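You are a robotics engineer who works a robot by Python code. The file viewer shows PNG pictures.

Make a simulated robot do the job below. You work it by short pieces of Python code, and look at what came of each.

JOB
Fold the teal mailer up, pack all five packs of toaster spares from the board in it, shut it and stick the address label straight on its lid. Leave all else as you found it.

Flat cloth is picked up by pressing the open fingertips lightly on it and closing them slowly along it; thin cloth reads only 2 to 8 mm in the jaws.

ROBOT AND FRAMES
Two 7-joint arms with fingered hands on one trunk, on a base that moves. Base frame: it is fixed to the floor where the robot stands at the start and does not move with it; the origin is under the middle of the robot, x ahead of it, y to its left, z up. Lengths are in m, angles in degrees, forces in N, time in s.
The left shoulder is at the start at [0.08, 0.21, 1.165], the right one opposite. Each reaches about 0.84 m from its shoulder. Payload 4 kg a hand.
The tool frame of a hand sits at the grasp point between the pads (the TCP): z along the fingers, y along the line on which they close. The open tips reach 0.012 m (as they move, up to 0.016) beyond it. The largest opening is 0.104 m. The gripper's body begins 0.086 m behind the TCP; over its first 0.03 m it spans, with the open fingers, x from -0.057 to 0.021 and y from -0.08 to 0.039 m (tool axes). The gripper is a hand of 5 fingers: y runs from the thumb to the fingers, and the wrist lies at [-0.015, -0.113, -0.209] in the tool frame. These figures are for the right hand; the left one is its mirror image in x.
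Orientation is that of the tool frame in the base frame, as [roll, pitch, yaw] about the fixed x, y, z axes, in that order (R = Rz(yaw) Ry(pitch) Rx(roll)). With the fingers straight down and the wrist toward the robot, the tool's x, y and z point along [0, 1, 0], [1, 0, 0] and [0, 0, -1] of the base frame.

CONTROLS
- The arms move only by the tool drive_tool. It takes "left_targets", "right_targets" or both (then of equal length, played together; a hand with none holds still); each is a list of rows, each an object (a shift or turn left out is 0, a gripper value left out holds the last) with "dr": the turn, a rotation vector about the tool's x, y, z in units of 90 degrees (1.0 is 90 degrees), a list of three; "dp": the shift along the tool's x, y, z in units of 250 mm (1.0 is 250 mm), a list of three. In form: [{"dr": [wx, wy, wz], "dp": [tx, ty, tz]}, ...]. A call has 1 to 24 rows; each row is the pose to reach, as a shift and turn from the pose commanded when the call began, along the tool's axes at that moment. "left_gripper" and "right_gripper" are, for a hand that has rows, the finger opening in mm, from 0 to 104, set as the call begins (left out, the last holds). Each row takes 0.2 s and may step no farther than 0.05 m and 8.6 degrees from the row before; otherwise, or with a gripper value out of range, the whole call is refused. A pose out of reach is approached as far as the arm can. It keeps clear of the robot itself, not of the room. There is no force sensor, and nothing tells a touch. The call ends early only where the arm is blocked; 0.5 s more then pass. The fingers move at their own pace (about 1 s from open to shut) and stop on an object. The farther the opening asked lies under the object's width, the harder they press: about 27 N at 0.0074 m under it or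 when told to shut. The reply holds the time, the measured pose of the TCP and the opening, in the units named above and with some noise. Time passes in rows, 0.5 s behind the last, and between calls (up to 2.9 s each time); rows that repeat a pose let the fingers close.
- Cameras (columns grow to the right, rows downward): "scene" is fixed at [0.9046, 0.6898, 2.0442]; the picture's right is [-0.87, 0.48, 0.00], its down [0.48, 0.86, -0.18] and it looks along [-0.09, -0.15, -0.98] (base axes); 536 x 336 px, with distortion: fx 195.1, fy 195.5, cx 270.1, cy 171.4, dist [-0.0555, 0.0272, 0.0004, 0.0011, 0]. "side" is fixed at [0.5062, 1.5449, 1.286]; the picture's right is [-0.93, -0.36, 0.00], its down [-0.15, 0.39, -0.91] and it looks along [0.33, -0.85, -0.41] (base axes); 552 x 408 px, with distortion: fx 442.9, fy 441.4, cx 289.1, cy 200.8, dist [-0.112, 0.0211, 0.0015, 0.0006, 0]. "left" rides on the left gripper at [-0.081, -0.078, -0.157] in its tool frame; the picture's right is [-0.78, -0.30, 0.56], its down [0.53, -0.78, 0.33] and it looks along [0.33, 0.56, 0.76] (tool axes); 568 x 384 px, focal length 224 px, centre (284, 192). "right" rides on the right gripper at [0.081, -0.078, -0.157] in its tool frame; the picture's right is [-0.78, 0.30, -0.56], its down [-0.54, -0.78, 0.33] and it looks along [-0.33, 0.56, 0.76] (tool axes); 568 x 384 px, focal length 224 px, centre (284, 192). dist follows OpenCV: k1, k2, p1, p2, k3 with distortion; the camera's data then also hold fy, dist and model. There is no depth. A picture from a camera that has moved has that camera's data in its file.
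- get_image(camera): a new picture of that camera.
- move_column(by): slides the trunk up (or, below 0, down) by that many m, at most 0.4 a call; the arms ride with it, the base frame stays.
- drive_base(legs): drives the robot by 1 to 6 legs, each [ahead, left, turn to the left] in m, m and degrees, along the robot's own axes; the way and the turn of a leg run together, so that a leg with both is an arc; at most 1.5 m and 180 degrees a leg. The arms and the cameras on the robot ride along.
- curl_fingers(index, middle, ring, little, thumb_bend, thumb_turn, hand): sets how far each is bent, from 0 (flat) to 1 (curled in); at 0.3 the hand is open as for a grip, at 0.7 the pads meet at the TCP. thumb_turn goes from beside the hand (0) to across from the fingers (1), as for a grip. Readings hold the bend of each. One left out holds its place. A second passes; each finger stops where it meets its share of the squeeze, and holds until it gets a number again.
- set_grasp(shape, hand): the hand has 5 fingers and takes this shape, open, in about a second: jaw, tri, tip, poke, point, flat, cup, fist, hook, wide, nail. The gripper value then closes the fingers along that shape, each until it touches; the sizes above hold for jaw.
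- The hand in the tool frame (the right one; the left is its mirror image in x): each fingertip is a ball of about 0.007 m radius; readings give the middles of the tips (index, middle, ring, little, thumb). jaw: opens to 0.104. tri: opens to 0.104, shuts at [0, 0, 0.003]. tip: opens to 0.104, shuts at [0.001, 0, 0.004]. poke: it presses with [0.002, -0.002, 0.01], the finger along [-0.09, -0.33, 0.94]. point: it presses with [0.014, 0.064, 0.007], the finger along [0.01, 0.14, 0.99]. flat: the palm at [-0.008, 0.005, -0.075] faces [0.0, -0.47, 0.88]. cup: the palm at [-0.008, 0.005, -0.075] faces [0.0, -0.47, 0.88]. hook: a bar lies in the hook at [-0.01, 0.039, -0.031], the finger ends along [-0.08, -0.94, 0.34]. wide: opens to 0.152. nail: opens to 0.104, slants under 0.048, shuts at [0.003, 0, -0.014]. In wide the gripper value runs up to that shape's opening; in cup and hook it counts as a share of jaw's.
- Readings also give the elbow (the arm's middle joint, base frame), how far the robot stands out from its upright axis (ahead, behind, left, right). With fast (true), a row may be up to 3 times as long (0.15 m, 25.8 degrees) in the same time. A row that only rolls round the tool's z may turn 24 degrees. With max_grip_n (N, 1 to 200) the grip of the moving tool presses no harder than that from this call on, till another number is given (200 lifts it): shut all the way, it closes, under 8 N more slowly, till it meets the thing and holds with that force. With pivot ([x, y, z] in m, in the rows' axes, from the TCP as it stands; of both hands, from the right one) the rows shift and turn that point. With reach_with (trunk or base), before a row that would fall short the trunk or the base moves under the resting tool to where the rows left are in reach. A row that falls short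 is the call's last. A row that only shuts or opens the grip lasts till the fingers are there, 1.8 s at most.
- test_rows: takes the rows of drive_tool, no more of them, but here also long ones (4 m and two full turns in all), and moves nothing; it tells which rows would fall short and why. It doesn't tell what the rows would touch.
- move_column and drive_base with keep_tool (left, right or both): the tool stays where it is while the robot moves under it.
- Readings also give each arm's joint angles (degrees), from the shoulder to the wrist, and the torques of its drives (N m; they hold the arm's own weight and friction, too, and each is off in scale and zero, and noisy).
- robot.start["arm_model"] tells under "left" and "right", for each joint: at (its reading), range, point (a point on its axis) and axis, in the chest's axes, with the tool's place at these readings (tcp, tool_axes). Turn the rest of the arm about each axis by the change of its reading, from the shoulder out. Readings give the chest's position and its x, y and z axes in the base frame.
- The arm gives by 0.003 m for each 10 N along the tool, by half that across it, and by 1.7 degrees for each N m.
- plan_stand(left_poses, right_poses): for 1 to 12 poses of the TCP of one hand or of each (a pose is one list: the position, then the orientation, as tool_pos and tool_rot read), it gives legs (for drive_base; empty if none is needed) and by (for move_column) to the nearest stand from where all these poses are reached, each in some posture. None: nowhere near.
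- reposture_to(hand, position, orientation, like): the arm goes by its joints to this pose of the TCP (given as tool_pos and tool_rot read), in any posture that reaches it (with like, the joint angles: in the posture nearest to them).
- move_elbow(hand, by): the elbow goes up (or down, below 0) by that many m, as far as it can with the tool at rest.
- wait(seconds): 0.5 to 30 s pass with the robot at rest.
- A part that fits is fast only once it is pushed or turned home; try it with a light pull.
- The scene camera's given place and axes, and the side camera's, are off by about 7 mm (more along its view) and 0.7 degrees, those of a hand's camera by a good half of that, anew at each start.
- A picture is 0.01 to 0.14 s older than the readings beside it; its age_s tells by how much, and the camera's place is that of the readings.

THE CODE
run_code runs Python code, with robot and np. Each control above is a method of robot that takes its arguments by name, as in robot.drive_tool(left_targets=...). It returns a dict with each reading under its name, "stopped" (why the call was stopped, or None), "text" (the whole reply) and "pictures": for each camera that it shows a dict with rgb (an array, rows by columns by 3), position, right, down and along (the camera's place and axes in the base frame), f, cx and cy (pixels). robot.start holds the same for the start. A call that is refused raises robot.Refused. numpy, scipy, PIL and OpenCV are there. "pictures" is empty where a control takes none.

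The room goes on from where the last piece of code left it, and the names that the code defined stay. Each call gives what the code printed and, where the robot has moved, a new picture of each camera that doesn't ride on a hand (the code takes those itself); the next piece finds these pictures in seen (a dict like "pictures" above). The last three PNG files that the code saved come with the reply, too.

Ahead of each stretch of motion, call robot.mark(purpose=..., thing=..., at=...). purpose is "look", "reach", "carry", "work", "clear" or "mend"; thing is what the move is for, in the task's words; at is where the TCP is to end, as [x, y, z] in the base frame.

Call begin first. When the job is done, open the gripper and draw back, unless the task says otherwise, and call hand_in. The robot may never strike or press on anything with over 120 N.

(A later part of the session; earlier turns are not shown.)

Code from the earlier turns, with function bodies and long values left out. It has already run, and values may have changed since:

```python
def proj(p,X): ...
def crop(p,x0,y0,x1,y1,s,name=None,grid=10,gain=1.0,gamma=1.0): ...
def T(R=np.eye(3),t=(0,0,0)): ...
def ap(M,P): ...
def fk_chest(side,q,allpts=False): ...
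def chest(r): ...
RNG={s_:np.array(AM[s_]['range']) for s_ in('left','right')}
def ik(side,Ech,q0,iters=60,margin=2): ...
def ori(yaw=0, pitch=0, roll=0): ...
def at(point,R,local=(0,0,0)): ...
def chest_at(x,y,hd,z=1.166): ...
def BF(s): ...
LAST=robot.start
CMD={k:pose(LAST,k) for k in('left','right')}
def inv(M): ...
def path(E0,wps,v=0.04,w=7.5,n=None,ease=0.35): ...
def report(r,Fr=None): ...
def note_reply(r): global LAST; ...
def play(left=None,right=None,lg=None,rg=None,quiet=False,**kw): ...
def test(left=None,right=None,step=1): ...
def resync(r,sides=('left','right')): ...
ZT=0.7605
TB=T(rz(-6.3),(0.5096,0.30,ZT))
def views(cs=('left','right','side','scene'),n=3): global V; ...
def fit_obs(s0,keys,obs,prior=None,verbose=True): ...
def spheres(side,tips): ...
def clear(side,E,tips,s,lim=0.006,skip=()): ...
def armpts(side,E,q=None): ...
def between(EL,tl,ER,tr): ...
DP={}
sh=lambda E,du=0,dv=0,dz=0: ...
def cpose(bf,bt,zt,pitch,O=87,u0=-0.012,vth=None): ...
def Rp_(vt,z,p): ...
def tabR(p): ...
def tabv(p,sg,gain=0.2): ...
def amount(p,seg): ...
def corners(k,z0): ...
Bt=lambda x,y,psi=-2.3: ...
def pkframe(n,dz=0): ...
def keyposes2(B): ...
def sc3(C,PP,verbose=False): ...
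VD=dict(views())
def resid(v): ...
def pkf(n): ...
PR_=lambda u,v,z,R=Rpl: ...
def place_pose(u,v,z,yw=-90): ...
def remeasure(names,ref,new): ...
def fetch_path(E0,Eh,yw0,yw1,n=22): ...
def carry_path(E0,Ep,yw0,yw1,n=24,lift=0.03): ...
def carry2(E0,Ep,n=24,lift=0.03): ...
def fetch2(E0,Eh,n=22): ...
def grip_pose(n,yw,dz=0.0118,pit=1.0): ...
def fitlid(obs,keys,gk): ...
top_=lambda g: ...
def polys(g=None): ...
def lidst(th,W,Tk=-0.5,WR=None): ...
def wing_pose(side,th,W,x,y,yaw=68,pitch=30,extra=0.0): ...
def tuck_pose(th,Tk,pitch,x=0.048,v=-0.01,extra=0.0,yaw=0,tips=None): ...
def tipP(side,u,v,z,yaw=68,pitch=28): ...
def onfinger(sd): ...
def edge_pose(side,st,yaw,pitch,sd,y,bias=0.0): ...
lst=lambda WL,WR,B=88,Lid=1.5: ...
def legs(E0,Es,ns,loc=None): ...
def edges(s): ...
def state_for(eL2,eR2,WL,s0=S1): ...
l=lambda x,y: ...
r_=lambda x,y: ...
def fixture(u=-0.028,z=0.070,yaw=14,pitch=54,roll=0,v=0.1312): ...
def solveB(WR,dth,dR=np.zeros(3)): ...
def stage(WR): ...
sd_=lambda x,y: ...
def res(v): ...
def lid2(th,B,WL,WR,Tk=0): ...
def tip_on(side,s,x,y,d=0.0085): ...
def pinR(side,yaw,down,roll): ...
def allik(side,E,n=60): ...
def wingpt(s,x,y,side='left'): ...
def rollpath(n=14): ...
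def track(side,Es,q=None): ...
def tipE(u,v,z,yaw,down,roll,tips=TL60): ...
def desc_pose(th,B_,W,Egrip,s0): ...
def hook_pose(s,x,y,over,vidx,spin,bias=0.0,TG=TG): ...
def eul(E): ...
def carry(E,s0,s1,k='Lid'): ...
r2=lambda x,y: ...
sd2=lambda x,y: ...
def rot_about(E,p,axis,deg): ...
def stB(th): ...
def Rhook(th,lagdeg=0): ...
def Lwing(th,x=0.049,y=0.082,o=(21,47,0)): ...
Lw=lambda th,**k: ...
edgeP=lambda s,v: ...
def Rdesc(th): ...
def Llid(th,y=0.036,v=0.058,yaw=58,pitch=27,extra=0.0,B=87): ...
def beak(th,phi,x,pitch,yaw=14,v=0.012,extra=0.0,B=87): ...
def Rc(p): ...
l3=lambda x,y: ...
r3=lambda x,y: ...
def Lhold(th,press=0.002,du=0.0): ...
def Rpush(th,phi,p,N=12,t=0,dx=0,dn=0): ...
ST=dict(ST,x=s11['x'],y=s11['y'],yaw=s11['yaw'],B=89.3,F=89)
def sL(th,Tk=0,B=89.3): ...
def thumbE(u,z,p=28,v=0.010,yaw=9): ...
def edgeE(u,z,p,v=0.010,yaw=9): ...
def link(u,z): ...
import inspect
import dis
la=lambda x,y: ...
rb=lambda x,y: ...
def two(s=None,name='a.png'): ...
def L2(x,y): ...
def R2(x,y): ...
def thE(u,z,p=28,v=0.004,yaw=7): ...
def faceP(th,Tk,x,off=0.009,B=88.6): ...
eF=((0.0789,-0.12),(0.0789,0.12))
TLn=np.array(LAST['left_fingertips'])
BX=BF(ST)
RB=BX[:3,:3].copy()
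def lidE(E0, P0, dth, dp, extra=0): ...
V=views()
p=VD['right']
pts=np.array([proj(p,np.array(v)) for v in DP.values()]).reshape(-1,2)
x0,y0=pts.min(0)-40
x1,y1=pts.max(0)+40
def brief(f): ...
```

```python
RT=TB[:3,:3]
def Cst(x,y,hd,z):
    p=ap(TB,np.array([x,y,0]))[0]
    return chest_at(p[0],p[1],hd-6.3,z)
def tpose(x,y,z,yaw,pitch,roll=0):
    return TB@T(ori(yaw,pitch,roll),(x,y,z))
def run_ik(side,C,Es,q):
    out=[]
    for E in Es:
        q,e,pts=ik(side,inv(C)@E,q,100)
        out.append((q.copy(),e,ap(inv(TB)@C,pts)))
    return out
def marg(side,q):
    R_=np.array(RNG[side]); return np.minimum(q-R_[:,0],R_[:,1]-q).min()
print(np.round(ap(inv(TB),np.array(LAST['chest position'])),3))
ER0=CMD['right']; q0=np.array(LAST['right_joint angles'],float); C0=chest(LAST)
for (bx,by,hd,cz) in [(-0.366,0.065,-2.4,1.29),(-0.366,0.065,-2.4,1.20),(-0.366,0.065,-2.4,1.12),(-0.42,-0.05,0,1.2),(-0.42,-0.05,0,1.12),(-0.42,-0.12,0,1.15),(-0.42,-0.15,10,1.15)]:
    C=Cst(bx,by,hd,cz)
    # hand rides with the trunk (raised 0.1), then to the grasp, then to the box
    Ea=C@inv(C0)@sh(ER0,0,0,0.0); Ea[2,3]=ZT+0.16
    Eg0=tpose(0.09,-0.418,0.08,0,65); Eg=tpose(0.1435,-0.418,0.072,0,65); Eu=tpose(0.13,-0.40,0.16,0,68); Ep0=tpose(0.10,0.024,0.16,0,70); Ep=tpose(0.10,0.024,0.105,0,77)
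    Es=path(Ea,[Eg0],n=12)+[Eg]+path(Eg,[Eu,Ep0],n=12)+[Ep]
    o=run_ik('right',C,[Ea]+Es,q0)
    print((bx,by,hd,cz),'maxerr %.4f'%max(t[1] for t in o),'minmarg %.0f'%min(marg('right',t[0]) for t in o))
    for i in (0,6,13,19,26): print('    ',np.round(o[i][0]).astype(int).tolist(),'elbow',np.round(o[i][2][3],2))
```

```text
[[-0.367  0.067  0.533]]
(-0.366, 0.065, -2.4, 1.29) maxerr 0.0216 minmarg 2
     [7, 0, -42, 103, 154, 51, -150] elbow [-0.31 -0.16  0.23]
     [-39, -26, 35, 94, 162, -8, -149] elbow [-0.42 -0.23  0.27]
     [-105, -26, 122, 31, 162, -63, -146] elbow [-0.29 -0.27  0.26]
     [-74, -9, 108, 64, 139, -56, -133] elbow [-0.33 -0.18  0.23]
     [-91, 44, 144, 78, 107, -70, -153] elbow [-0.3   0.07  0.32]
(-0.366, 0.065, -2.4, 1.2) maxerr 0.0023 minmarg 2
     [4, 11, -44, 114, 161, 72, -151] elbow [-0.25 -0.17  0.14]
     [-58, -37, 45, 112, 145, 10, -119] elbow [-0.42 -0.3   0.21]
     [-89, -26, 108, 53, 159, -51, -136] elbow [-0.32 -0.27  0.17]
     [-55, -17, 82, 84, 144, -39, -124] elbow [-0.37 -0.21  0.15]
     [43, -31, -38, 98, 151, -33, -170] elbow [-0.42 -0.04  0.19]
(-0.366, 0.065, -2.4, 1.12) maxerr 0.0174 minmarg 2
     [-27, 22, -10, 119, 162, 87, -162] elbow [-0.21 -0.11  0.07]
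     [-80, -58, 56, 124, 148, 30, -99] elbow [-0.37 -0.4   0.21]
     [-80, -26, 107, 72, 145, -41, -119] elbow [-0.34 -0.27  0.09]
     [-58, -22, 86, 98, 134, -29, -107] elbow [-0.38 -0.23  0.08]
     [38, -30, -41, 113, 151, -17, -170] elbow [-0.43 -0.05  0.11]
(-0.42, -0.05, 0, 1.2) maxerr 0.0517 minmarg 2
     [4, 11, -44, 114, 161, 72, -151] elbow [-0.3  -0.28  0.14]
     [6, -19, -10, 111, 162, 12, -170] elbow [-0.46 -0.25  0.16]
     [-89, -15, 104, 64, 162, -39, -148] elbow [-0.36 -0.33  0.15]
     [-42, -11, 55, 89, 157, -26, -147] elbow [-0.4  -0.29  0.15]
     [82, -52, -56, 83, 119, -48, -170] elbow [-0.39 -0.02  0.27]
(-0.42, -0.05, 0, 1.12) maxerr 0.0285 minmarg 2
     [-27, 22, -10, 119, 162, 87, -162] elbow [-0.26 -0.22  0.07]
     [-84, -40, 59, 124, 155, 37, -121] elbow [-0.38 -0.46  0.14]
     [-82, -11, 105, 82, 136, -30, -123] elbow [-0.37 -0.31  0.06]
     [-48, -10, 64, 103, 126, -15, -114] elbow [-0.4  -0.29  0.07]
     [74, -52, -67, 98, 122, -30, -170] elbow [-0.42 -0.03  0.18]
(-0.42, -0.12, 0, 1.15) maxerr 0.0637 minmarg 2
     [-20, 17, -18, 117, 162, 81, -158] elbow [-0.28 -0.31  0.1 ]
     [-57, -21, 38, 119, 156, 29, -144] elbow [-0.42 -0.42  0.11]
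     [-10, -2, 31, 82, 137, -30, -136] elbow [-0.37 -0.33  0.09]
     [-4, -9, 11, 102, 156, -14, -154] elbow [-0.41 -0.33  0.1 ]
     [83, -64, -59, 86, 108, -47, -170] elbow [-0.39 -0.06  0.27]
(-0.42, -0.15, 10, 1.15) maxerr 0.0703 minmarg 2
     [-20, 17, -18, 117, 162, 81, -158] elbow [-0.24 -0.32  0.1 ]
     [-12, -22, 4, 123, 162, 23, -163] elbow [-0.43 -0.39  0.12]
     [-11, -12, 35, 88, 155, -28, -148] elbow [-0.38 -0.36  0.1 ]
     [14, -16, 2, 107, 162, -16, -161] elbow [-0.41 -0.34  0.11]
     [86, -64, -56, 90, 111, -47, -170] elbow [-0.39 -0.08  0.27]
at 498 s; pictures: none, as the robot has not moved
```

```python
for (bx,by,hd,cz) in [(-0.366,0.065,-2.4,1.29),(-0.366,0.065,-2.4,1.20),(-0.366,0.065,-2.4,1.13),(-0.42,-0.03,0,1.2),(-0.42,-0.03,0,1.12)]:
    C=Cst(bx,by,hd,cz)
    Eg0=tpose(0.09,-0.418,0.08,0,65); Eg=tpose(0.1435,-0.418,0.072,0,65); Eu=tpose(0.13,-0.40,0.16,0,68); Ep0=tpose(0.10,0.024,0.16,0,70); Ep=tpose(0.10,0.024,0.105,0,77)
    Es=[Eg0,Eg]+path(Eg,[Eu,Ep0],n=12)+[Ep]
    for qs in ([-40,-10,0,80,-60,50,50],[-10,-10,-20,80,-40,50,30]):
        o=run_ik('right',C,Es,np.array(qs,float))
        print((bx,by,hd,cz),'maxerr %.4f'%max(t[1] for t in o),'minmarg %.0f'%min(marg('right',t[0]) for t in o))
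        for i in (0,1,8,14): print('    ',np.round(o[i][0]).astype(int).tolist(),'elbow',np.round(o[i][2][3],2),'wrist',np.round(o[i][2][5],2))
```

```text
(-0.366, 0.065, -2.4, 1.29) maxerr 0.0095 minmarg 2
     [-93, -24, 116, 33, -21, 69, 36] elbow [-0.31 -0.27  0.25] wrist [-0.15 -0.43  0.07]
     [-105, -34, 90, 27, 18, 66, 25] elbow [-0.28 -0.32  0.28] wrist [-0.1  -0.43  0.07]
     [-67, -27, 67, 68, 8, 48, 19] elbow [-0.38 -0.27  0.27] wrist [-0.11 -0.33  0.13]
     [-29, -15, 2, 78, 32, 50, -29] elbow [-0.38 -0.19  0.24] wrist [-0.13 -0.08  0.13]
(-0.366, 0.065, -2.4, 1.29) maxerr 0.0002 minmarg 15
     [35, 23, 59, 33, -98, 87, 47] elbow [-0.2  -0.2   0.25] wrist [-0.15 -0.43  0.07]
     [40, 31, 57, 17, -102, 82, 38] elbow [-0.18 -0.23  0.27] wrist [-0.09 -0.43  0.06]
     [-30, -2, 70, 67, -49, 57, 48] elbow [-0.32 -0.14  0.23] wrist [-0.11 -0.33  0.13]
     [-7, -15, -12, 78, 21, 47, -22] elbow [-0.39 -0.16  0.25] wrist [-0.13 -0.08  0.13]
(-0.366, 0.065, -2.4, 1.2) maxerr 0.0002 minmarg 17
     [-70, -20, 105, 62, -38, 56, 54] elbow [-0.35 -0.23  0.16] wrist [-0.15 -0.43  0.07]
     [-90, -24, 114, 54, -27, 52, 46] elbow [-0.32 -0.26  0.16] wrist [-0.09 -0.43  0.06]
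     [-33, -11, 64, 88, -46, 41, 59] elbow [-0.36 -0.17  0.15] wrist [-0.11 -0.33  0.13]
     [16, -23, -27, 98, 5, 30, -16] elbow [-0.43 -0.11  0.17] wrist [-0.13 -0.08  0.13]
(-0.366, 0.065, -2.4, 1.2) maxerr 0.0002 minmarg 35
     [15, 16, 63, 62, -89, 80, 67] elbow [-0.22 -0.15  0.15] wrist [-0.15 -0.43  0.07]
     [16, 23, 61, 53, -92, 76, 62] elbow [-0.19 -0.17  0.16] wrist [-0.09 -0.43  0.06]
     [-23, -8, 58, 88, -52, 43, 62] elbow [-0.35 -0.15  0.14] wrist [-0.11 -0.33  0.13]
     [18, -23, -28, 98, 3, 30, -14] elbow [-0.43 -0.11  0.17] wrist [-0.13 -0.08  0.13]
(-0.366, 0.065, -2.4, 1.13) maxerr 0.0002 minmarg 25
     [-62, -21, 100, 78, -45, 48, 68] elbow [-0.37 -0.23  0.09] wrist [-0.15 -0.43  0.07]
     [-82, -24, 110, 70, -37, 43, 60] elbow [-0.34 -0.26  0.09] wrist [-0.09 -0.43  0.06]
     [-43, -16, 73, 100, -54, 31, 74] elbow [-0.37 -0.19  0.08] wrist [-0.11 -0.33  0.13]
     [32, -28, -38, 112, -15, 18, -2] elbow [-0.43 -0.07  0.11] wrist [-0.13 -0.08  0.13]
(-0.366, 0.065, -2.4, 1.13) maxerr 0.0002 minmarg 28
     [8, 15, 66, 78, -90, 76, 81] elbow [-0.23 -0.14  0.08] wrist [-0.15 -0.43  0.07]
     [9, 22, 63, 70, -94, 72, 76] elbow [-0.19 -0.15  0.09] wrist [-0.09 -0.43  0.06]
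     [-25, -7, 62, 100, -68, 39, 82] elbow [-0.34 -0.15  0.07] wrist [-0.11 -0.33  0.13]
     [33, -28, -38, 112, -18, 18, 1] elbow [-0.43 -0.07  0.11] wrist [-0.13 -0.08  0.13]
(-0.42, -0.03, 0, 1.2) maxerr 0.0002 minmarg 41
     [-22, 1, 68, 71, -61, 54, 57] elbow [-0.35 -0.22  0.14] wrist [-0.15 -0.43  0.07]
     [-11, 17, 70, 62, -78, 60, 56] elbow [-0.27 -0.21  0.15] wrist [-0.09 -0.43  0.06]
     [-33, -10, 46, 90, -24, 26, 32] elbow [-0.41 -0.26  0.15] wrist [-0.11 -0.33  0.13]
     [-4, -3, -32, 86, 55, 43, -60] elbow [-0.37 -0.25  0.14] wrist [-0.13 -0.08  0.13]
(-0.42, -0.03, 0, 1.2) maxerr 0.0002 minmarg 34
     [7, 1, 38, 71, -60, 54, 57] elbow [-0.35 -0.23  0.14] wrist [-0.15 -0.43  0.07]
     [7, 10, 39, 62, -64, 53, 53] elbow [-0.3  -0.23  0.14] wrist [-0.09 -0.43  0.06]
     [-5, -7, 24, 90, -37, 29, 42] elbow [-0.4  -0.24  0.14] wrist [-0.11 -0.33  0.13]
     [25, -5, -58, 86, 50, 41, -58] elbow [-0.38 -0.24  0.14] wrist [-0.13 -0.08  0.13]
(-0.42, -0.03, 0, 1.12) maxerr 0.0002 minmarg 27
     [-32, -5, 72, 89, -64, 42, 72] elbow [-0.38 -0.24  0.06] wrist [-0.15 -0.43  0.07]
     [-22, 17, 77, 79, -87, 55, 74] elbow [-0.27 -0.19  0.07] wrist [-0.09 -0.43  0.06]
     [-40, -10, 55, 104, -53, 15, 64] elbow [-0.4  -0.27  0.07] wrist [-0.11 -0.33  0.13]
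     [62, -29, -75, 100, 4, 18, -34] elbow [-0.43 -0.12  0.1 ] wrist [-0.13 -0.08  0.13]
(-0.42, -0.03, 0, 1.12) maxerr 0.0002 minmarg 22
     [1, -2, 42, 88, -69, 46, 74] elbow [-0.37 -0.23  0.06] wrist [-0.15 -0.43  0.07]
     [1, 8, 43, 79, -74, 46, 71] elbow [-0.31 -0.23  0.06] wrist [-0.09 -0.43  0.06]
     [-10, -6, 30, 104, -66, 20, 73] elbow [-0.39 -0.24  0.06] wrist [-0.11 -0.33  0.13]
     [64, -32, -74, 100, -10, 18, -22] elbow [-0.43 -0.1   0.11] wrist [-0.13 -0.08  0.13]
at 498 s; pictures: none, as the robot has not moved
```

```python
print(np.round(inv(TB)@CMD['right'],3)); print(np.round(inv(TB)@CMD['left'],3))
TRn=np.array(LAST['right_fingertips'])
def tipR(i,u,v,z,yaw,pitch,tips=None):
    tips=TRn if tips is None else tips
    return BX@at(np.array([u,v,z]),ori(yaw,pitch),tips[i])
Erel=tipR(4,-0.091,0.0,0.055,2,33)
Epush=tipR(4,-0.0855+0.036,0.0,0.055,2,33)
for E in (Erel,Epush): print(np.round(ap(inv(BX)@E,TRn),4).tolist())
C=chest(LAST); q0=np.array(LAST['right_joint angles'],float)
o=run_ik('right',C,path(CMD['right'],[Erel,Epush],n=8),q0); qa=o[-1][0]; print(np.round(qa))
for mids in ([(0.09,0.0,0.14,-10,50),(0.08,-0.18,0.17,-25,68)],[(0.09,0.01,0.13,-15,50),(0.09,-0.12,0.16,-30,72)],[(0.09,0.01,0.13,0,55),(0.09,-0.12,0.16,-15,75)],[(0.09,0.0,0.14,5,45),(0.08,-0.2,0.17,5,60)]):
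    W=[tpose(*m) for m in mids]+[tpose(0.07,-0.418,0.165,0,65)]
    Es=path(Epush,W,n=20)
    o=run_ik('right',C,Es,qa)
    print(mids,'maxerr %.4f'%max(t[1] for t in o),'minmarg %.0f'%min(marg('right',t[0]) for t in o))
    for i in range(0,20,2): print('    ',np.round(o[i+1][0]).astype(int).tolist(),'wrist',np.round(o[i+1][2][5],2))
```

```text
[[-0.174  0.925  0.337  0.098]
 [ 0.985  0.163  0.059  0.048]
 [ 0.     0.342 -0.94   0.083]
 [ 0.     0.     0.     1.   ]]
[[ 0.839  0.511  0.186  0.172]
 [ 0.544 -0.789 -0.287  0.16 ]
 [ 0.     0.342 -0.94   0.048]
 [ 0.     0.     0.     1.   ]]
[[0.0092, 0.0126, 0.0998], [0.0047, -0.0057, 0.0981], [-0.0073, -0.021, 0.0977], [0.0077, -0.0364, 0.1212], [-0.091, -0.0, 0.055]]
[[0.0507, 0.0126, 0.0998], [0.0462, -0.0057, 0.0981], [0.0342, -0.021, 0.0977], [0.0492, -0.0364, 0.1212], [-0.0495, -0.0, 0.055]]
[  15.   -3.  -47.   82.  122.   20. -119.]
[(0.09, 0.0, 0.14, -10, 50), (0.08, -0.18, 0.17, -25, 68)] maxerr 0.0001 minmarg 32
     [16, -8, -48, 85, 97, 25, -98] wrist [-0.1   0.01  0.2 ]
     [14, -13, -48, 86, 78, 34, -82] wrist [-0.13  0.02  0.2 ]
     [12, -15, -46, 85, 67, 46, -71] wrist [-0.14  0.02  0.19]
     [8, -18, -36, 86, 55, 48, -61] wrist [-0.15 -0.01  0.18]
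     [5, -20, -22, 86, 44, 50, -48] wrist [-0.15 -0.06  0.16]
     [1, -21, -6, 84, 33, 49, -33] wrist [-0.14 -0.12  0.14]
     [-12, -23, 19, 85, 16, 41, -7] wrist [-0.16 -0.21  0.15]
     [-31, -24, 45, 80, 1, 41, 16] wrist [-0.16 -0.3   0.15]
     [-50, -28, 66, 72, -6, 47, 31] wrist [-0.17 -0.37  0.15]
     [-65, -34, 78, 61, -5, 54, 38] wrist [-0.17 -0.43  0.15]
[(0.09, 0.01, 0.13, -15, 50), (0.09, -0.12, 0.16, -30, 72)] maxerr 0.0002 minmarg 42
     [15, -7, -50, 83, 97, 28, -96] wrist [-0.1   0.02  0.2 ]
     [13, -9, -53, 82, 83, 42, -82] wrist [-0.12  0.04  0.19]
     [13, -8, -57, 79, 78, 59, -74] wrist [-0.14  0.05  0.18]
     [12, -10, -52, 75, 64, 66, -65] wrist [-0.14  0.04  0.15]
     [13, -10, -41, 70, 50, 72, -52] wrist [-0.12 -0.01  0.12]
     [10, -18, -16, 78, 29, 54, -32] wrist [-0.13 -0.1   0.13]
     [0, -19, 9, 81, 9, 44, -6] wrist [-0.15 -0.2   0.13]
     [-17, -18, 38, 78, -13, 44, 23] wrist [-0.16 -0.29  0.14]
     [-39, -17, 72, 71, -31, 51, 44] wrist [-0.16 -0.37  0.15]
     [-63, -24, 94, 61, -29, 57, 50] wrist [-0.17 -0.43  0.15]
[(0.09, 0.01, 0.13, 0, 55), (0.09, -0.12, 0.16, -15, 75)] maxerr 0.0001 minmarg 41
     [16, -10, -46, 84, 85, 20, -88] wrist [-0.1   0.    0.19]
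     [6, -14, -37, 83, 57, 29, -61] wrist [-0.13 -0.    0.17]
     [1, -16, -31, 80, 45, 43, -48] wrist [-0.15 -0.01  0.15]
     [-1, -16, -23, 77, 35, 53, -38] wrist [-0.15 -0.04  0.13]
     [-2, -16, -11, 73, 26, 59, -26] wrist [-0.14 -0.09  0.11]
     [-7, -19, 8, 78, 11, 51, -7] wrist [-0.15 -0.17  0.12]
     [-16, -19, 29, 78, -4, 47, 13] wrist [-0.15 -0.25  0.13]
     [-29, -18, 52, 74, -19, 49, 32] wrist [-0.16 -0.32  0.14]
     [-48, -19, 78, 68, -28, 53, 45] wrist [-0.16 -0.38  0.14]
     [-63, -25, 91, 61, -26, 56, 48] wrist [-0.17 -0.43  0.15]
[(0.09, 0.0, 0.14, 5, 45), (0.08, -0.2, 0.17, 5, 60)] maxerr 0.0002 minmarg 18
     [20, -14, -43, 90, 100, 14, -107] wrist [-0.1  -0.02  0.21]
     [6, -19, -29, 94, 65, 16, -72] wrist [-0.14 -0.03  0.21]
     [-12, -22, -9, 97, 49, 17, -50] wrist [-0.15 -0.08  0.2 ]
     [-32, -27, 13, 97, 37, 21, -29] wrist [-0.15 -0.14  0.2 ]
     [-47, -32, 30, 94, 31, 29, -13] wrist [-0.15 -0.2   0.19]
     [-55, -38, 40, 89, 29, 37, -2] wrist [-0.16 -0.26  0.17]
     [-60, -42, 46, 83, 29, 42, 5] wrist [-0.16 -0.31  0.17]
     [-64, -45, 52, 76, 29, 47, 11] wrist [-0.16 -0.36  0.16]
     [-69, -47, 56, 69, 29, 52, 17] wrist [-0.17 -0.4   0.16]
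     [-73, -48, 59, 61, 30, 57, 21] wrist [-0.17 -0.43  0.15]
at 498 s; pictures: none, as the robot has not moved
```

```python
EL0=CMD['left']
EL1=sh(EL0,0.006,0,0.045); EL2=sh(EL0,0.012,-0.005,0.095)
EsL=path(EL0,[EL1,EL2],n=5)+[EL2]*4
EsR=legs(CMD['right'],[Erel,Epush],[4,5])
for E in EsR: print(np.round(ap(inv(BX)@E,TRn)[[1,2,4]],4).tolist())
print(len(EsL),len(EsR), between(EsL[-1],TLn*[-1,1,1],EsR[-1],TRn))
robot.mark(purpose='work',thing='teal mailer',at=[float(x) for x in Epush[:3,3]])
r=play(left=EsL,right=EsR)
V=views()
s=sL(0,89); d=RB@np.array([0.036,0,0]); s['x']+=d[0]; s['y']+=d[1]
two(None,'a.png'); two(s,'b.png')
```

```text
[[0.0084, -0.0053, 0.0882], [-0.0039, -0.0203, 0.0899], [-0.093, 0.0028, 0.0619]]
[[0.0072, -0.0054, 0.0915], [-0.0049, -0.0206, 0.0925], [-0.0926, 0.0018, 0.0595]]
[[0.006, -0.0056, 0.0948], [-0.0061, -0.0208, 0.0951], [-0.0919, 0.0009, 0.0572]]
[[0.0047, -0.0057, 0.0981], [-0.0073, -0.021, 0.0977], [-0.091, -0.0, 0.055]]
[[0.013, -0.0057, 0.0981], [0.001, -0.021, 0.0977], [-0.0827, -0.0, 0.055]]
[[0.0213, -0.0057, 0.0981], [0.0093, -0.021, 0.0977], [-0.0744, -0.0, 0.055]]
[[0.0296, -0.0057, 0.0981], [0.0176, -0.021, 0.0977], [-0.0661, -0.0, 0.055]]
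[[0.0379, -0.0057, 0.0981], [0.0259, -0.021, 0.0977], [-0.0578, -0.0, 0.055]]
[[0.0462, -0.0057, 0.0981], [0.0342, -0.021, 0.0977], [-0.0495, -0.0, 0.055]]
9 9 L indexT - R index1 62 mm
reply: ["left joints allow a turn about the tool's z of: [130.0, -240.0]", "right joints allow a turn about the tool's z of: [300.0, 0.0]"]
left pos [0.0884 0.0991 0.1416] lag mm [-0.1 -0.7 -1. ] deg 0.0 gap 0.1039 q [-3, 21, 16, 77, 48, -75, -72] tq [-0.44, 8.67, 0.51, 5.67, 1.08, 0.3, -0.15]
right pos [0.0202 0.0056 0.0898] lag mm [-1.  -0.4 -0.4] deg 0.2 gap 0.0964 q [18, -4, -48, 83, 121, 19, -120] tq [-0.2, 3.43, 0.27, 8.93, -0.51, -1.06, 0.23]
t 500.1 stopped None
at 500 s; pictures: scene, side, a.png, b.png
```

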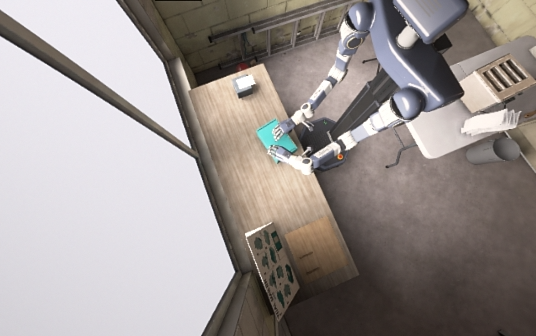

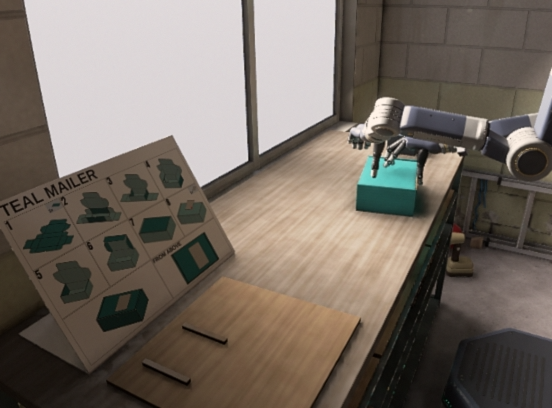

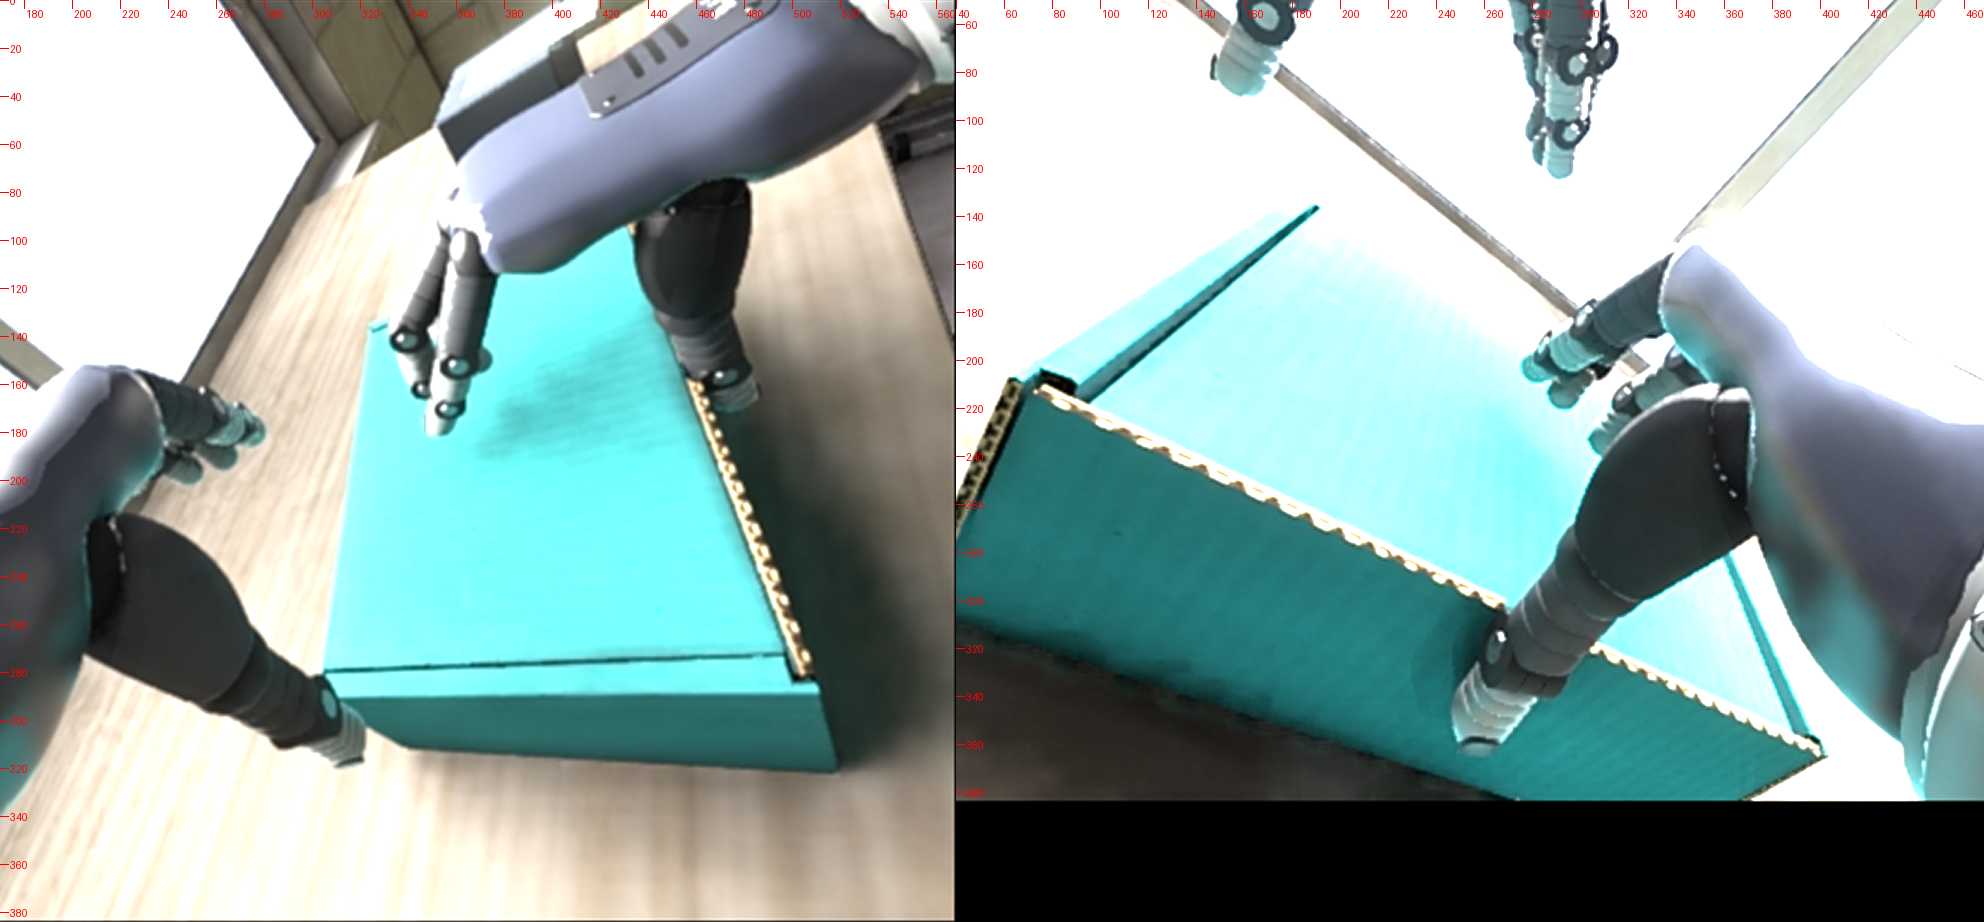

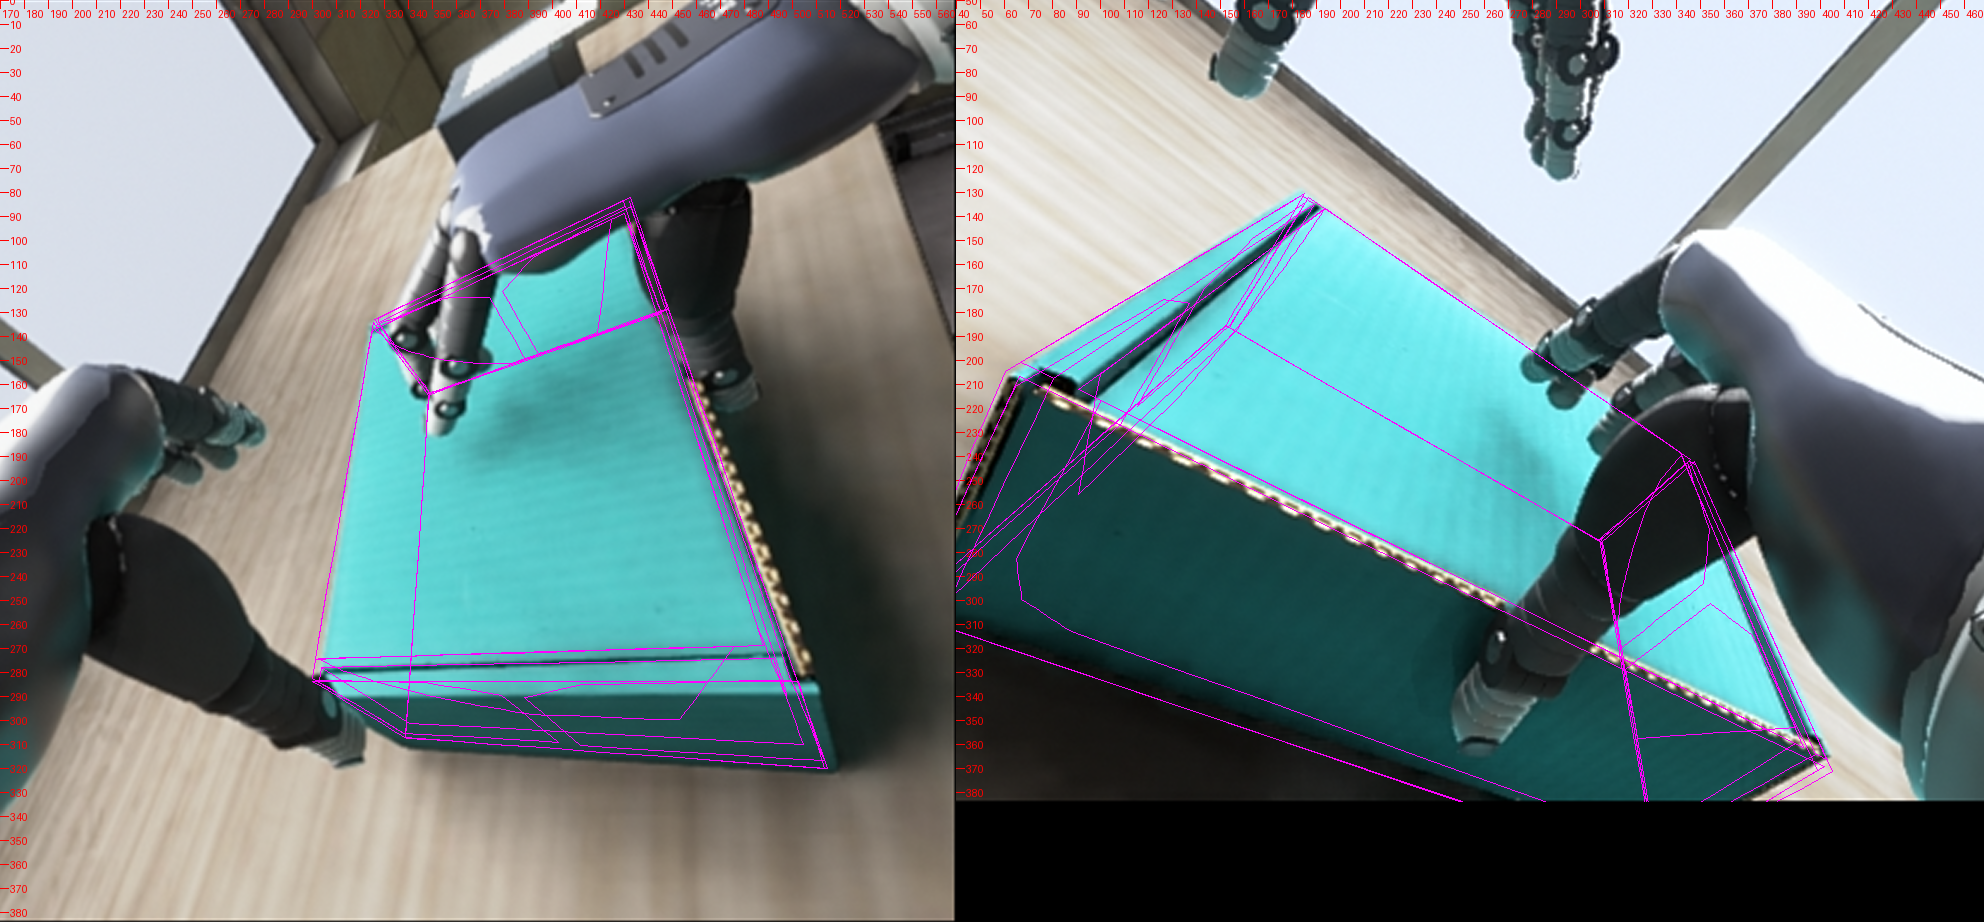

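```python
Lp,Rp=V['left'],V['right']
obs=[(Lp,'OL',(0,0.076),L2(837,771)),(Lp,'OL',(0,-0.076),L2(410,748)),(Lp,'OL',(0.0799,0.076),L2(819,689)),(Lp,'OL',((0.0799,0.076),(0.0799,-0.076)),L2(360,693)),
 (Lp,'F',eF,L2(805,670)),(Lp,'F',eF,L2(700,395)),(Lp,'OR',(0.0799,0.076),L2(369,323)),
 (Rp,'F',eF,R2(1050,395)),(Rp,'F',eF,R2(1800,742)),(Rp,'F',eF,R2(1400,556)),(Rp,'F',((0,-0.12),(0,0.12)),R2(1515,799)),(Rp,'OL',(0.0799,0.076),R2(1011,378)),(Rp,'OL',(0.0799,-0.076),R2(1305,192)),(Rp,'OR',(0.0799,-0.076),R2(1826,756))]
s3=fit_obs(s,['x','y','yaw','F'],obs)
ST.update(x=s3['x'],y=s3['y'],yaw=s3['yaw']); BX=BF(ST); RB=BX[:3,:3].copy()
print(np.round(ap(inv(TB)@BX,np.array([[-0.0765,0.123,0],[-0.0765,-0.123,0],[0,0,0]])),4))
print(np.round((inv(TB)@CMD['right'])[:3,3],4))
W1=[tpose(0.118,0.045,0.108,9,40),tpose(0.105,0.015,0.14,2,50)]
Es1=path(CMD['right'],W1,n=5,ease=0.2)
W2=[tpose(0.085,-0.15,0.155,-8,66),tpose(0.07,-0.33,0.155,-3,66),tpose(0.07,-0.418,0.155,0,65)]
Es2=path(Es1[-1],W2,n=14)
TRn=np.array(LAST['right_fingertips'])
for E in Es1: print(clear('right',E,TRn,sL(0,89),lim=0.012))
print(test(right=Es1+Es2))
o=run_ik('right',chest(LAST),Es1+Es2,np.array(LAST['right_joint angles'],float))
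for t in o[::2]: print(np.round(t[0]).astype(int).tolist(),round(t[1],4))
```

```text
x 0.6654(0.0005) y 0.3351(0.0005) yaw 5.242(0.2) F 91.72(0.7) | res [-1.  -0.7  0.2 -0.1 -3.3 -2.9 -0.7  1.9  2.3  0.1  1.4 -1.  -0.2 -1.1
 -2.7 -6.6  0.3 -4.6 -0.9 -0.5  0.3]
[[ 0.0515  0.1572  0.    ]
 [ 0.1007 -0.0838  0.    ]
 [ 0.1511  0.052   0.    ]]
[0.1347 0.0531 0.0902]
F/thumbT:10 F/thumb:10




right every row is in reach
right fingertips at the last pose, as now bent (base frame): [[0.554, -0.12, 0.94], [0.549, -0.132, 0.936], [0.537, -0.151, 0.929], [0.533, -0.166, 0.954], [0.492, -0.123, 0.848]]
None
[20, -7, -49, 84, 106, 17, -107] 0.0
[16, -13, -43, 86, 71, 20, -76] 0.0
[8, -15, -36, 87, 57, 28, -62] 0.0
[0, -18, -22, 88, 42, 30, -46] 0.0
[-8, -21, -8, 87, 30, 37, -30] 0.0
[-14, -22, 7, 83, 20, 43, -16] 0.0
[-26, -25, 28, 82, 8, 43, 4] 0.0
[-39, -27, 49, 76, 0, 46, 20] 0.0
[-55, -30, 66, 68, -3, 51, 30] 0.0
[-67, -35, 77, 59, -1, 56, 36] 0.0
at 500 s; pictures: scene, side
```

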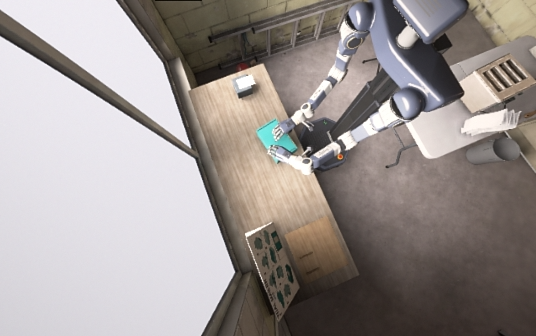

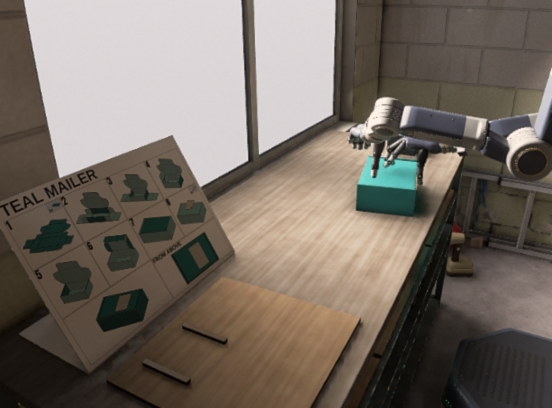

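```python
robot.mark(purpose='clear',thing='teal mailer',at=[float(x) for x in Es1[-1][:3,3]])
r=play(right=Es1)
robot.mark(purpose='reach',thing='address label',at=[float(x) for x in Es2[-1][:3,3]])
r=play(right=Es2,rg=36)
print(LAST['right_fingertips'],LAST['right_bend'],LAST['chest position'],LAST['right_elbow'])
V=views()
VD2=V
p=V['right']
pts=np.array([proj(p,np.array(v)) for v in DP.values()]).reshape(-1,2); print(np.round(pts,1))
crop(p,0,0,568,384,2.5,'a.png',grid=20)
x0,y0=pts.min(0)-25; x1,y1=pts.max(0)+25
crop(p,int(max(0,x0)),int(max(0,y0)),int(min(568,x1)),int(min(384,y1)),8,'b.png',grid=10)
crop(V['left'],170,0,568,384,2.5,'c.png',grid=20)
```

```text
reply: ["right joints allow a turn about the tool's z of: [270.0, -30.0]"]
left pos [0.0536 0.0958 0.1418] lag mm [-0.4 -0.6 -0.8] deg 0.1 gap 0.1039 q [-3, 21, 16, 76, 48, -75, -72] tq [-0.55, 9.38, 0.56, 5.63, 1.03, 0.35, -0.16]
right pos [-0.0526 -0.0256  0.1405] lag mm [-0.1  1.4  0.5] deg 0.2 gap 0.0964 q [8, -16, -36, 87, 55, 27, -61] tq [-0.31, 2.86, -0.69, 8.08, -0.64, 1.01, 0.22]
t 501.5 stopped None
reply: ["right joints allow a turn about the tool's z of: [70.0, -220.0]"]
left pos [0.0536 0.0946 0.1425] lag mm [-0.5 -1.8 -0.1] deg 0.2 gap 0.1039 q [-3, 21, 16, 77, 48, -75, -72] tq [-0.59, 9.78, 0.85, 5.67, 1.02, 0.33, -0.13]
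right pos [-0.1739 -0.4451  0.1557] lag mm [-0.5 -0.8  0.7] deg 0.1 gap 0.0353 q [-67, -36, 75, 59, 2, 55, 34] tq [-0.03, -7.64, 3.1, 6.11, 0.63, 1.44, 0.2]
t 505.3 stopped None
[[0.0065, 0.0248, 0.0036], [-0.0111, 0.0246, 0.0042], [-0.0283, 0.0263, 0.0002], [-0.0413, 0.0284, -0.0126], [0.0001, -0.0256, 0.0026]] [0.56, 0.56, 0.56, 0.56, 0.57, 1.0] [0.1521, 0.406, 1.2922] [0.0885, 0.0428, 1.0548]
[[124.1 322.1]
 [145.1 281.6]
 [173.1 238.1]
 [237.4 268.4]
 [182.1 277.1]
 [249.5 305.4]
 [186.8 247.7]
 [231.3 268.5]]
at 505 s; pictures: scene, side, a.png, b.png, c.png
```

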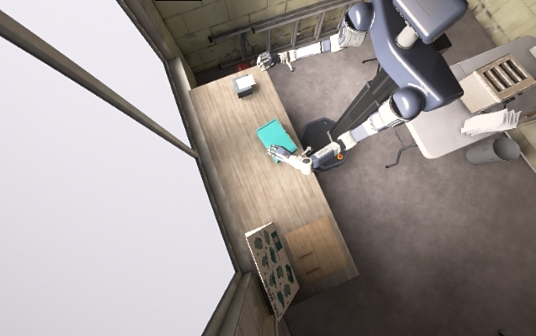

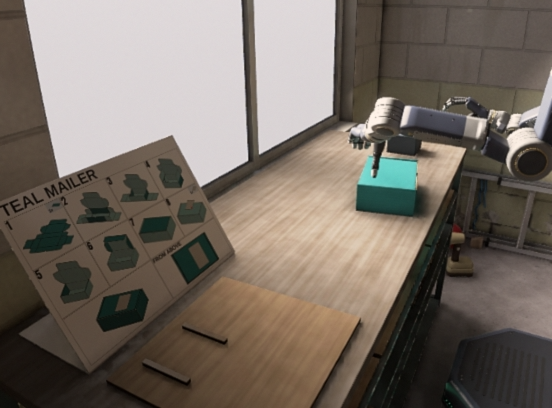

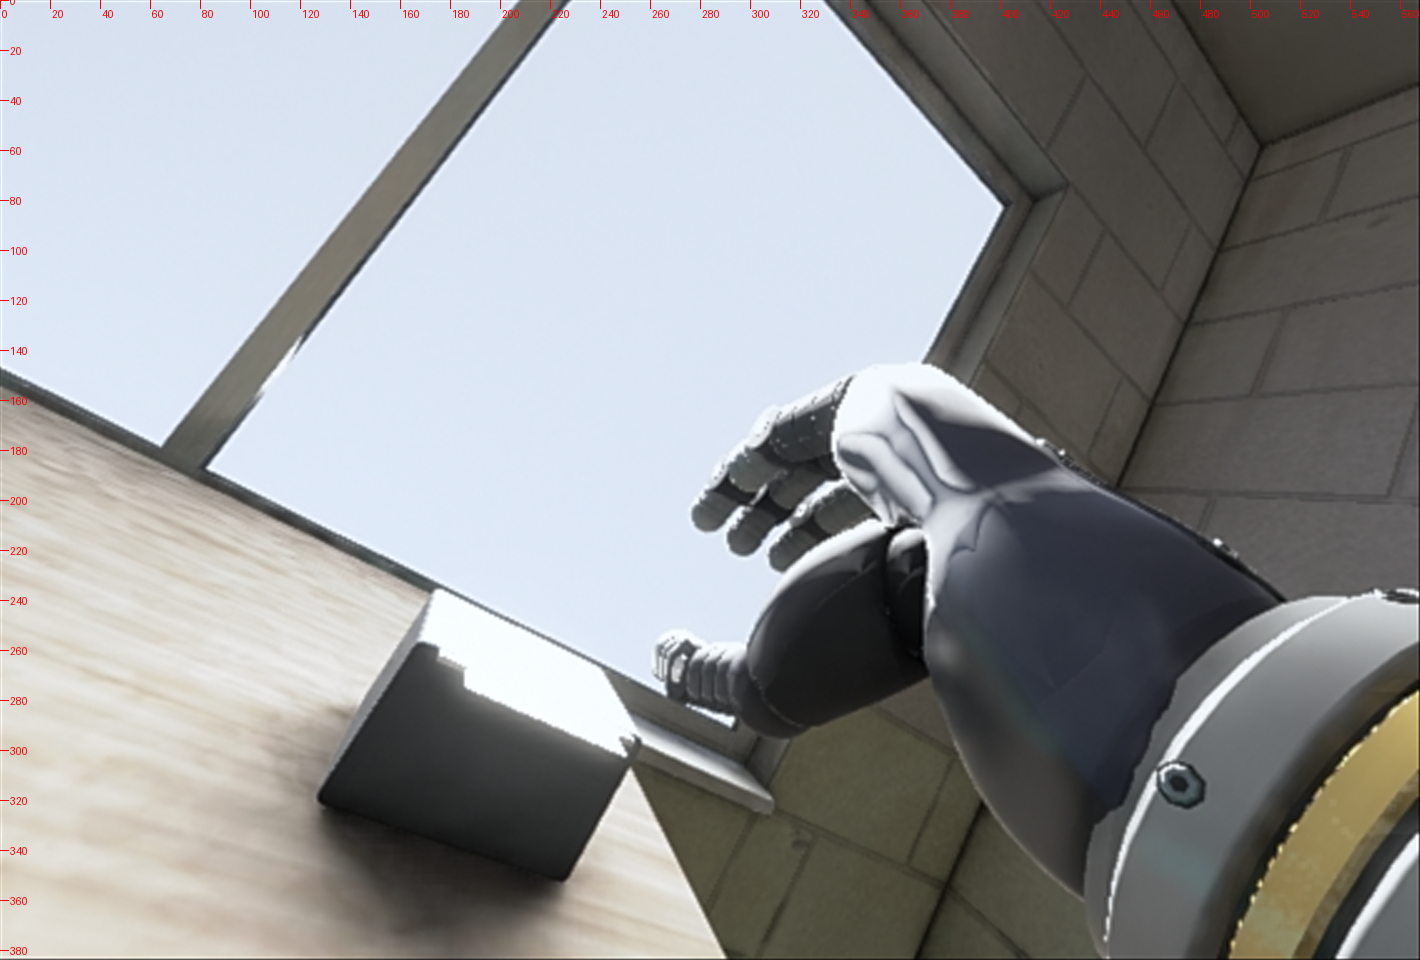

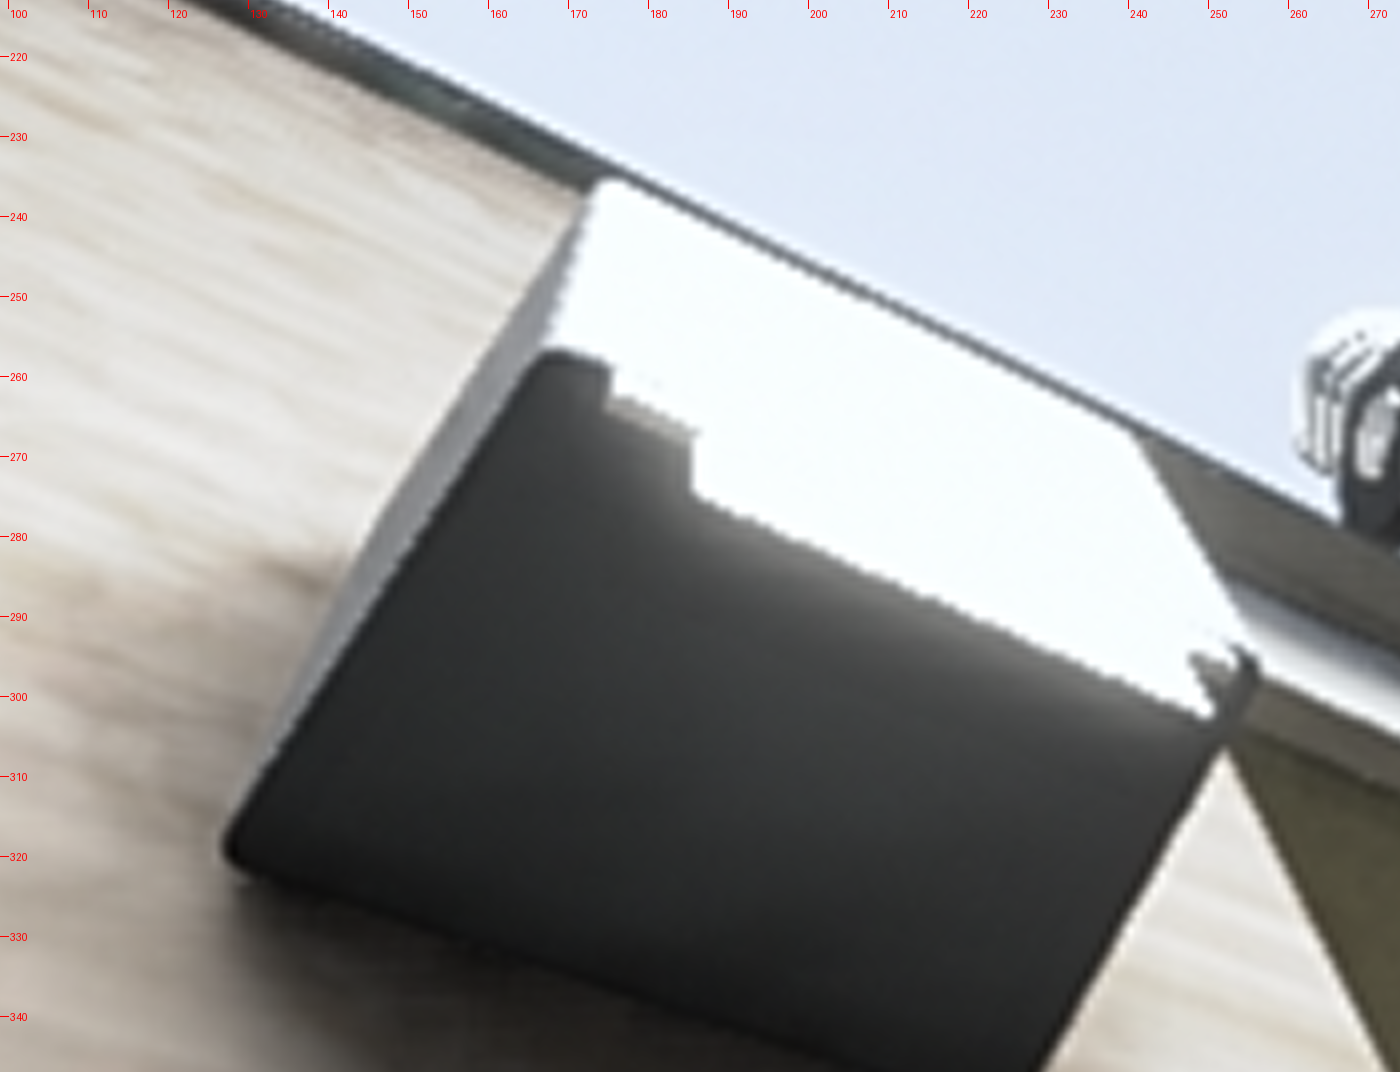

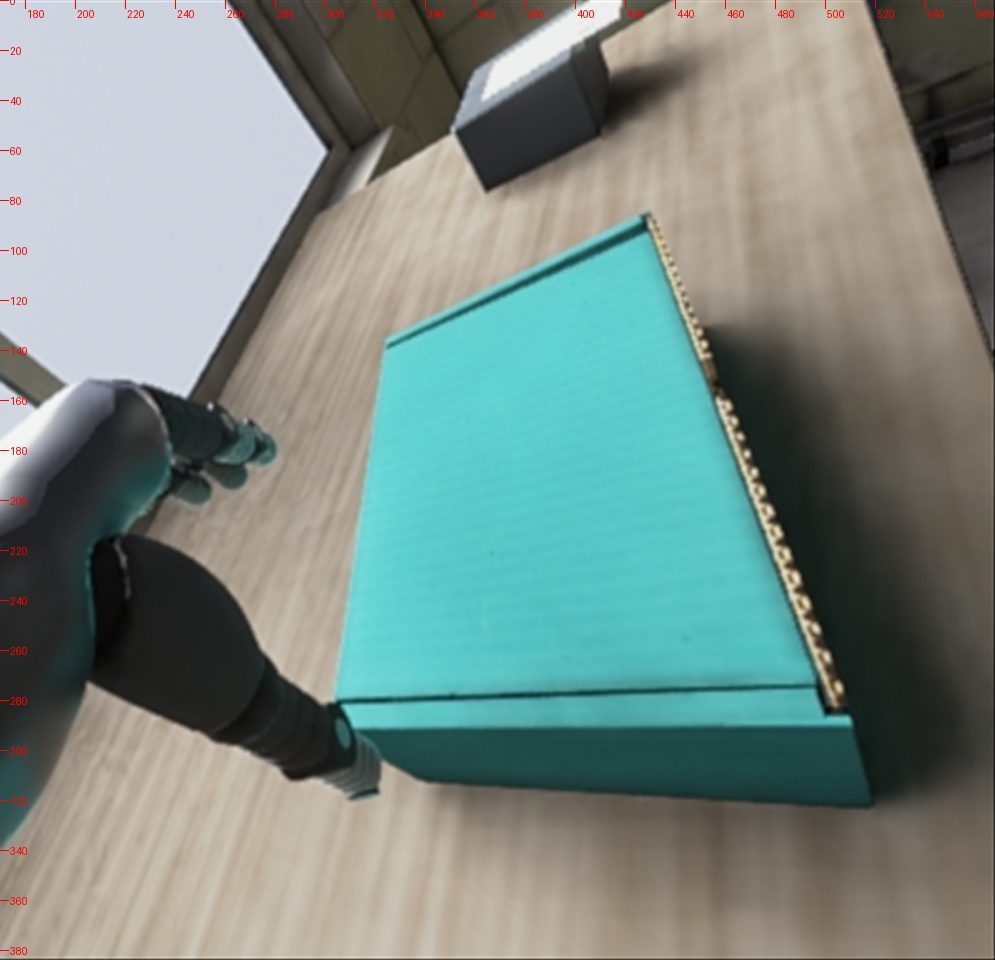

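```python
Et=CMD['right'].copy(); Et[2,3]-=0.075
robot.mark(purpose='reach',thing='address label',at=[float(x) for x in Et[:3,3]])
r=robot.move_column(by=-0.075,keep_tool='left')
print(r['stopped']); note_reply(r); resync(r); report(r,TB)
V=views(); VD3=V
p=V['right']
pts=np.array([proj(p,np.array(v)) for v in DP.values()]).reshape(-1,2); print(np.round(pts,1))
crop(p,130,170,330,320,7,'a.png',grid=10,gain=1.0)
crop(V['left'],330,0,450,90,10,'b.png',grid=10)
```

```text
None
left pos [0.1845 0.1559 0.143 ] lag mm [0. 0. 0.] deg 0.0 gap 0.1039 q [-3, 25, 15, 86, 45, -84, -62] tq [-0.23, 9.44, 1.11, 5.1, 1.06, 0.42, -0.15]
right pos [ 0.0705 -0.4179  0.0803] lag mm [0. 0. 0.] deg 0.0 gap 0.0353 q [-67, -36, 75, 58, 2, 56, 34] tq [-0.53, -6.85, 3.22, 5.59, 0.67, 1.43, 0.21]
t 507.2 stopped None
[[167.1 257.4]
 [174.9 237.5]
 [200.8 197.1]
 [260.5 230.4]
 [224.2 211.3]
 [284.3 244.9]
 [215.3 204.3]
 [256.4 227.5]]
at 507 s; pictures: scene, side, a.png, b.png
```

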